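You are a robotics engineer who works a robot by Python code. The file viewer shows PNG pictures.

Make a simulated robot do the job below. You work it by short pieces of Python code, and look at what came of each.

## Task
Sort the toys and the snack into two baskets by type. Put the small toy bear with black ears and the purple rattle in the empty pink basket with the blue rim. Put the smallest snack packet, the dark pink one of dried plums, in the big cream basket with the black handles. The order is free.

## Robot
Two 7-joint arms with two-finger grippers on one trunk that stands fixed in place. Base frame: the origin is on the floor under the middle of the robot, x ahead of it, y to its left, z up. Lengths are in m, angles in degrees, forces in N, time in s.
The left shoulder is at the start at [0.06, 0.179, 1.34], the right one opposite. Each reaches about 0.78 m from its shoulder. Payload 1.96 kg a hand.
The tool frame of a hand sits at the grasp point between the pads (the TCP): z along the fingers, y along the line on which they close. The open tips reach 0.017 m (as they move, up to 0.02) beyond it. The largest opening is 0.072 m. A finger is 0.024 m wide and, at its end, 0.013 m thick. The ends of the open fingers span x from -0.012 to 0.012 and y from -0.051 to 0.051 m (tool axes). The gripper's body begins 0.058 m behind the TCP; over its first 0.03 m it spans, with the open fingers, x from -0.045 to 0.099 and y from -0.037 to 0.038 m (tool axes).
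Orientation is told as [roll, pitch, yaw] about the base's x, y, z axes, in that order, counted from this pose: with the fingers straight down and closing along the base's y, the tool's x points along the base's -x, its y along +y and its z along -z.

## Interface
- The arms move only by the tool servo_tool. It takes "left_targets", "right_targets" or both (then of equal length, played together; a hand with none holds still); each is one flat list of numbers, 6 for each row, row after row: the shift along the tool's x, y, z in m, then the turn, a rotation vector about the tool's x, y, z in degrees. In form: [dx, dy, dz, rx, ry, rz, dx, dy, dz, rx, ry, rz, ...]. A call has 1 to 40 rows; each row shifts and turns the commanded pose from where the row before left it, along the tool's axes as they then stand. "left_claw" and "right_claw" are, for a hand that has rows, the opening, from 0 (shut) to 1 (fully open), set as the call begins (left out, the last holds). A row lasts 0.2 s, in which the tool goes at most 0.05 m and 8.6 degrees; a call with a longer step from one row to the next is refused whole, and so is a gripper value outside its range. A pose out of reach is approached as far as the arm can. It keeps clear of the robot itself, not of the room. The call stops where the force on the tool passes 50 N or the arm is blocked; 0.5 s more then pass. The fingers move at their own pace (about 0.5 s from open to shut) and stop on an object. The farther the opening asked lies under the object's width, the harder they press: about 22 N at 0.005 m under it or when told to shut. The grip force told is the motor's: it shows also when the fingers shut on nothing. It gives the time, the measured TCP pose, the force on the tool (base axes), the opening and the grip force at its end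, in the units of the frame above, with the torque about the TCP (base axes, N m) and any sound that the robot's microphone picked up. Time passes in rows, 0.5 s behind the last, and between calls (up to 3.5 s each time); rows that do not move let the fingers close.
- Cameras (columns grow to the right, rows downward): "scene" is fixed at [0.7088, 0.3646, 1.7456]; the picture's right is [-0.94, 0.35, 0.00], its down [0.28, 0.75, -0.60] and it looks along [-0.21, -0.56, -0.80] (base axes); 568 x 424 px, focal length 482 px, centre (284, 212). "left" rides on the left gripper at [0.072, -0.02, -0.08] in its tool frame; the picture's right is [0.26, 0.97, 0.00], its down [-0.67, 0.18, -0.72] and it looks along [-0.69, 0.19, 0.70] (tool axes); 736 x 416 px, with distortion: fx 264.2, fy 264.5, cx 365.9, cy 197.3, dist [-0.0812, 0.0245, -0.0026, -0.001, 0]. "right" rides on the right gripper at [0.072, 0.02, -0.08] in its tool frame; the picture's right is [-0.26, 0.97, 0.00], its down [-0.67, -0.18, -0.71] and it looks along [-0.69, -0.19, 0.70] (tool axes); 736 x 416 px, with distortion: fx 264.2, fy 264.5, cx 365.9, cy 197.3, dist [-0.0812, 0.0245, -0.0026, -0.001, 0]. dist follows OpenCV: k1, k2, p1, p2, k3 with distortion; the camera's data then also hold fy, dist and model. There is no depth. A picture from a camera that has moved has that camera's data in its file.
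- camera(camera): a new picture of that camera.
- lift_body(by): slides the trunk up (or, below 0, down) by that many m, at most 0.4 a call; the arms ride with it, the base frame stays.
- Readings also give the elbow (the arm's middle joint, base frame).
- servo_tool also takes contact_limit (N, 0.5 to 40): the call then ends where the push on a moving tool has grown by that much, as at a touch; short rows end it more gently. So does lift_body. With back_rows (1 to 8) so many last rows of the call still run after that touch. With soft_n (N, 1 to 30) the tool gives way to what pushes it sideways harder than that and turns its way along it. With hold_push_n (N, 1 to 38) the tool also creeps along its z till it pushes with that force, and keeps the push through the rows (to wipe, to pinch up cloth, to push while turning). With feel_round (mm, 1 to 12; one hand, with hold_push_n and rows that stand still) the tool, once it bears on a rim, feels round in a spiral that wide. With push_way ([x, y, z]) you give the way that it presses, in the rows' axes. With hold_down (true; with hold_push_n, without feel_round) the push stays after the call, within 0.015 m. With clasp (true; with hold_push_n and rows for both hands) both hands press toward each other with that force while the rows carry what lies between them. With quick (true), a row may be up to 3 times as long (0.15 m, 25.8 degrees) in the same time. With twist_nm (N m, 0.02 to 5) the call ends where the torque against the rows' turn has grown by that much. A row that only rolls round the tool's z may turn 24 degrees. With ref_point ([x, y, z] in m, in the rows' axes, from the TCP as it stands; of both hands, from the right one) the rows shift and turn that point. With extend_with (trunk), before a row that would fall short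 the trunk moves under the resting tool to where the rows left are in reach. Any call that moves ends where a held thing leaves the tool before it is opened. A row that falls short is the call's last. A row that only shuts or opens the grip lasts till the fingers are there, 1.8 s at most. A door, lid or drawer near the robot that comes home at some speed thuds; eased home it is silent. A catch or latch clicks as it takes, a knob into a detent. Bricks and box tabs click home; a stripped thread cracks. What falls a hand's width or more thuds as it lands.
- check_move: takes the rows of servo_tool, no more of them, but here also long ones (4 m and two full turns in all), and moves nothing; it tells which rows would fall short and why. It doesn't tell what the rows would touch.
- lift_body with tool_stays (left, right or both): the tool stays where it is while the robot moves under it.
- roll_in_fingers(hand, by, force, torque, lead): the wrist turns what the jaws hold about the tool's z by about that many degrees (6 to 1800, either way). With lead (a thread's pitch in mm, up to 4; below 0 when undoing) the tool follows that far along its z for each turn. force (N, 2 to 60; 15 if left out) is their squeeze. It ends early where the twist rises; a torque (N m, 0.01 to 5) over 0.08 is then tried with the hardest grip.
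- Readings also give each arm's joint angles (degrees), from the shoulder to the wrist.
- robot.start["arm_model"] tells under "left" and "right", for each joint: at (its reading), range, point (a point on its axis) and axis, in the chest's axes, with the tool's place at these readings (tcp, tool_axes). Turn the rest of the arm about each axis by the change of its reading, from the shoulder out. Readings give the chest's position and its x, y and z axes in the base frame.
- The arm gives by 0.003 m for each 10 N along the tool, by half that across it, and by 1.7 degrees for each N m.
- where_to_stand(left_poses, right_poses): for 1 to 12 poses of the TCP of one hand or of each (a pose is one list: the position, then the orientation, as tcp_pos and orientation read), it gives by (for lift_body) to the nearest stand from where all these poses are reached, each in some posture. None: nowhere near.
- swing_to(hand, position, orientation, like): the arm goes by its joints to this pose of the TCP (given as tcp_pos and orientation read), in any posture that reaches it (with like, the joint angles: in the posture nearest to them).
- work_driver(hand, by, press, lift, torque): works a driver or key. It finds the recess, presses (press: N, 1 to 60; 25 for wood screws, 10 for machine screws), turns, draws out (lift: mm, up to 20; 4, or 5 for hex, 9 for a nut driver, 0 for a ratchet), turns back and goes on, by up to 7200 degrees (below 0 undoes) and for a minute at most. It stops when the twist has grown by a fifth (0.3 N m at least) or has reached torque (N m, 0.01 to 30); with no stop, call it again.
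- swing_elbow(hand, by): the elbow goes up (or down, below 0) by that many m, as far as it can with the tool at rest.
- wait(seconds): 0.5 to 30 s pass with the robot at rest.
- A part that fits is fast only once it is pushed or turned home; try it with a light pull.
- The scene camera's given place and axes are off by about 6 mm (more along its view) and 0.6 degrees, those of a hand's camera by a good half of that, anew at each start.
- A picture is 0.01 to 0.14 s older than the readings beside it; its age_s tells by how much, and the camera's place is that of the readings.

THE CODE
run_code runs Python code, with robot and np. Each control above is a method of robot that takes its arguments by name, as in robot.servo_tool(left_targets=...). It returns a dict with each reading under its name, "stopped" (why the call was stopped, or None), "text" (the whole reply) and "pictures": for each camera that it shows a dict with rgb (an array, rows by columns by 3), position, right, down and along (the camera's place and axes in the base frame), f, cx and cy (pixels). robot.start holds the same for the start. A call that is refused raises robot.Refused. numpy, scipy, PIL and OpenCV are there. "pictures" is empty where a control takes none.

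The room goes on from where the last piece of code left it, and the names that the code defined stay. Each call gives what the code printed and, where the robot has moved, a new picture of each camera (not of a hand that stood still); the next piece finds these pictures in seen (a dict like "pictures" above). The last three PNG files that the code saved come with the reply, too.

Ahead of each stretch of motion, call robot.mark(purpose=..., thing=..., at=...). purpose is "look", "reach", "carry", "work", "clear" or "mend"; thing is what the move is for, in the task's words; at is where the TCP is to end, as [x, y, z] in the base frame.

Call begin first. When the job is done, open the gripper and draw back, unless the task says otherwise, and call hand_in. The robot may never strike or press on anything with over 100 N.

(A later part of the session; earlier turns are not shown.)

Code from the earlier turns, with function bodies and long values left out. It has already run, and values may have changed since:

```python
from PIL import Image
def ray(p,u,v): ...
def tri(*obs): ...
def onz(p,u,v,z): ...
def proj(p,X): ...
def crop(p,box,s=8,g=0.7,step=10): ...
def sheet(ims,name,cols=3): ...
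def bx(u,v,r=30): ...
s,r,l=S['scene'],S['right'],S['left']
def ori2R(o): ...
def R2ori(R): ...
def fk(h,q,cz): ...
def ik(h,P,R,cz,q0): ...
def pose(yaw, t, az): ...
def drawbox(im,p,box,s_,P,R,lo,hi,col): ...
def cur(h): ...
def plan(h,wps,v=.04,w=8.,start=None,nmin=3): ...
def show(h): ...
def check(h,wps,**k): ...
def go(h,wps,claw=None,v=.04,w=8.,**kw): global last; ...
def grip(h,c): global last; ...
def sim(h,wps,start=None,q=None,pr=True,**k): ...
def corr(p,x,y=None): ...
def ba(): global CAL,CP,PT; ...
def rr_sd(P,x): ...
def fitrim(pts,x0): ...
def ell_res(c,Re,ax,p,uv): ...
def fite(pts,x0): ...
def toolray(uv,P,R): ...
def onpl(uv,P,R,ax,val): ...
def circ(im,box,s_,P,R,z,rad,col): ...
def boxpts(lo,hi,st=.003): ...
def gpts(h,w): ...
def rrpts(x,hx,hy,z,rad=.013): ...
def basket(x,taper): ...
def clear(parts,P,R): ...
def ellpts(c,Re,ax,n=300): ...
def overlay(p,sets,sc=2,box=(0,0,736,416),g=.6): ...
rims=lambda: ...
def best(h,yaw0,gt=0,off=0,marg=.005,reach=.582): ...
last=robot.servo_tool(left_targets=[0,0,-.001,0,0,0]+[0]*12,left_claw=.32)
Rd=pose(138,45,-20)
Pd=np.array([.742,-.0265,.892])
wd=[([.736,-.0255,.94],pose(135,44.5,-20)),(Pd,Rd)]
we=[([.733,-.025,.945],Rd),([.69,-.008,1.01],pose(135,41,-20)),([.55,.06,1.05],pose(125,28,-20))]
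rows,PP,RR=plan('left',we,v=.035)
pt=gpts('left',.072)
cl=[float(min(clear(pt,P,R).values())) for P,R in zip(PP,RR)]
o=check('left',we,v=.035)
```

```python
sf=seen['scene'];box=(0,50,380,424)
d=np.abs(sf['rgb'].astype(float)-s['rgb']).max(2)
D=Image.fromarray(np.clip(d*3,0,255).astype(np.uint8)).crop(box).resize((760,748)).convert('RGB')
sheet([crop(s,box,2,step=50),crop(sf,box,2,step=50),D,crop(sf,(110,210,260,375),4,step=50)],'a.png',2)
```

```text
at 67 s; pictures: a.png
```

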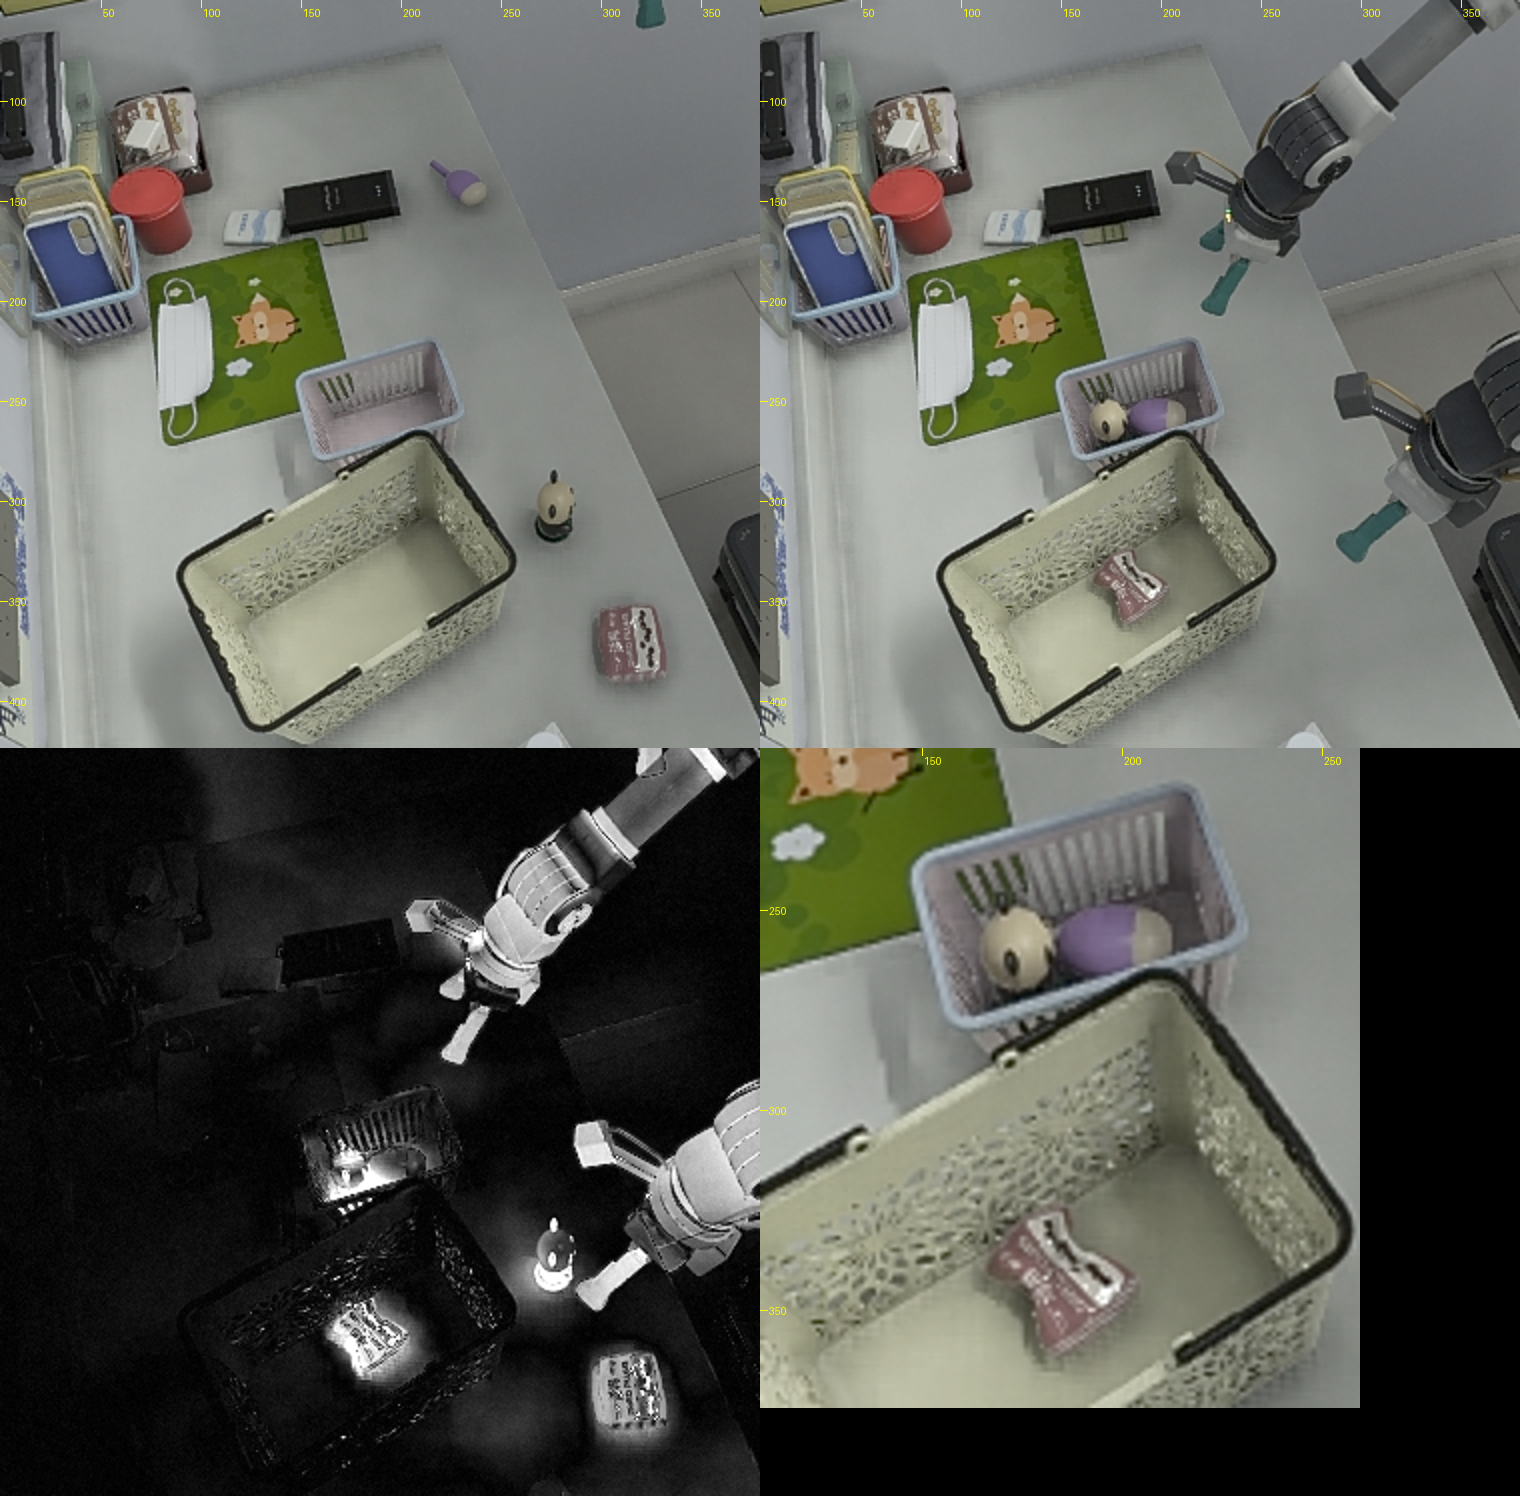

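Request:
hand_in()

```text
Handed in.
```

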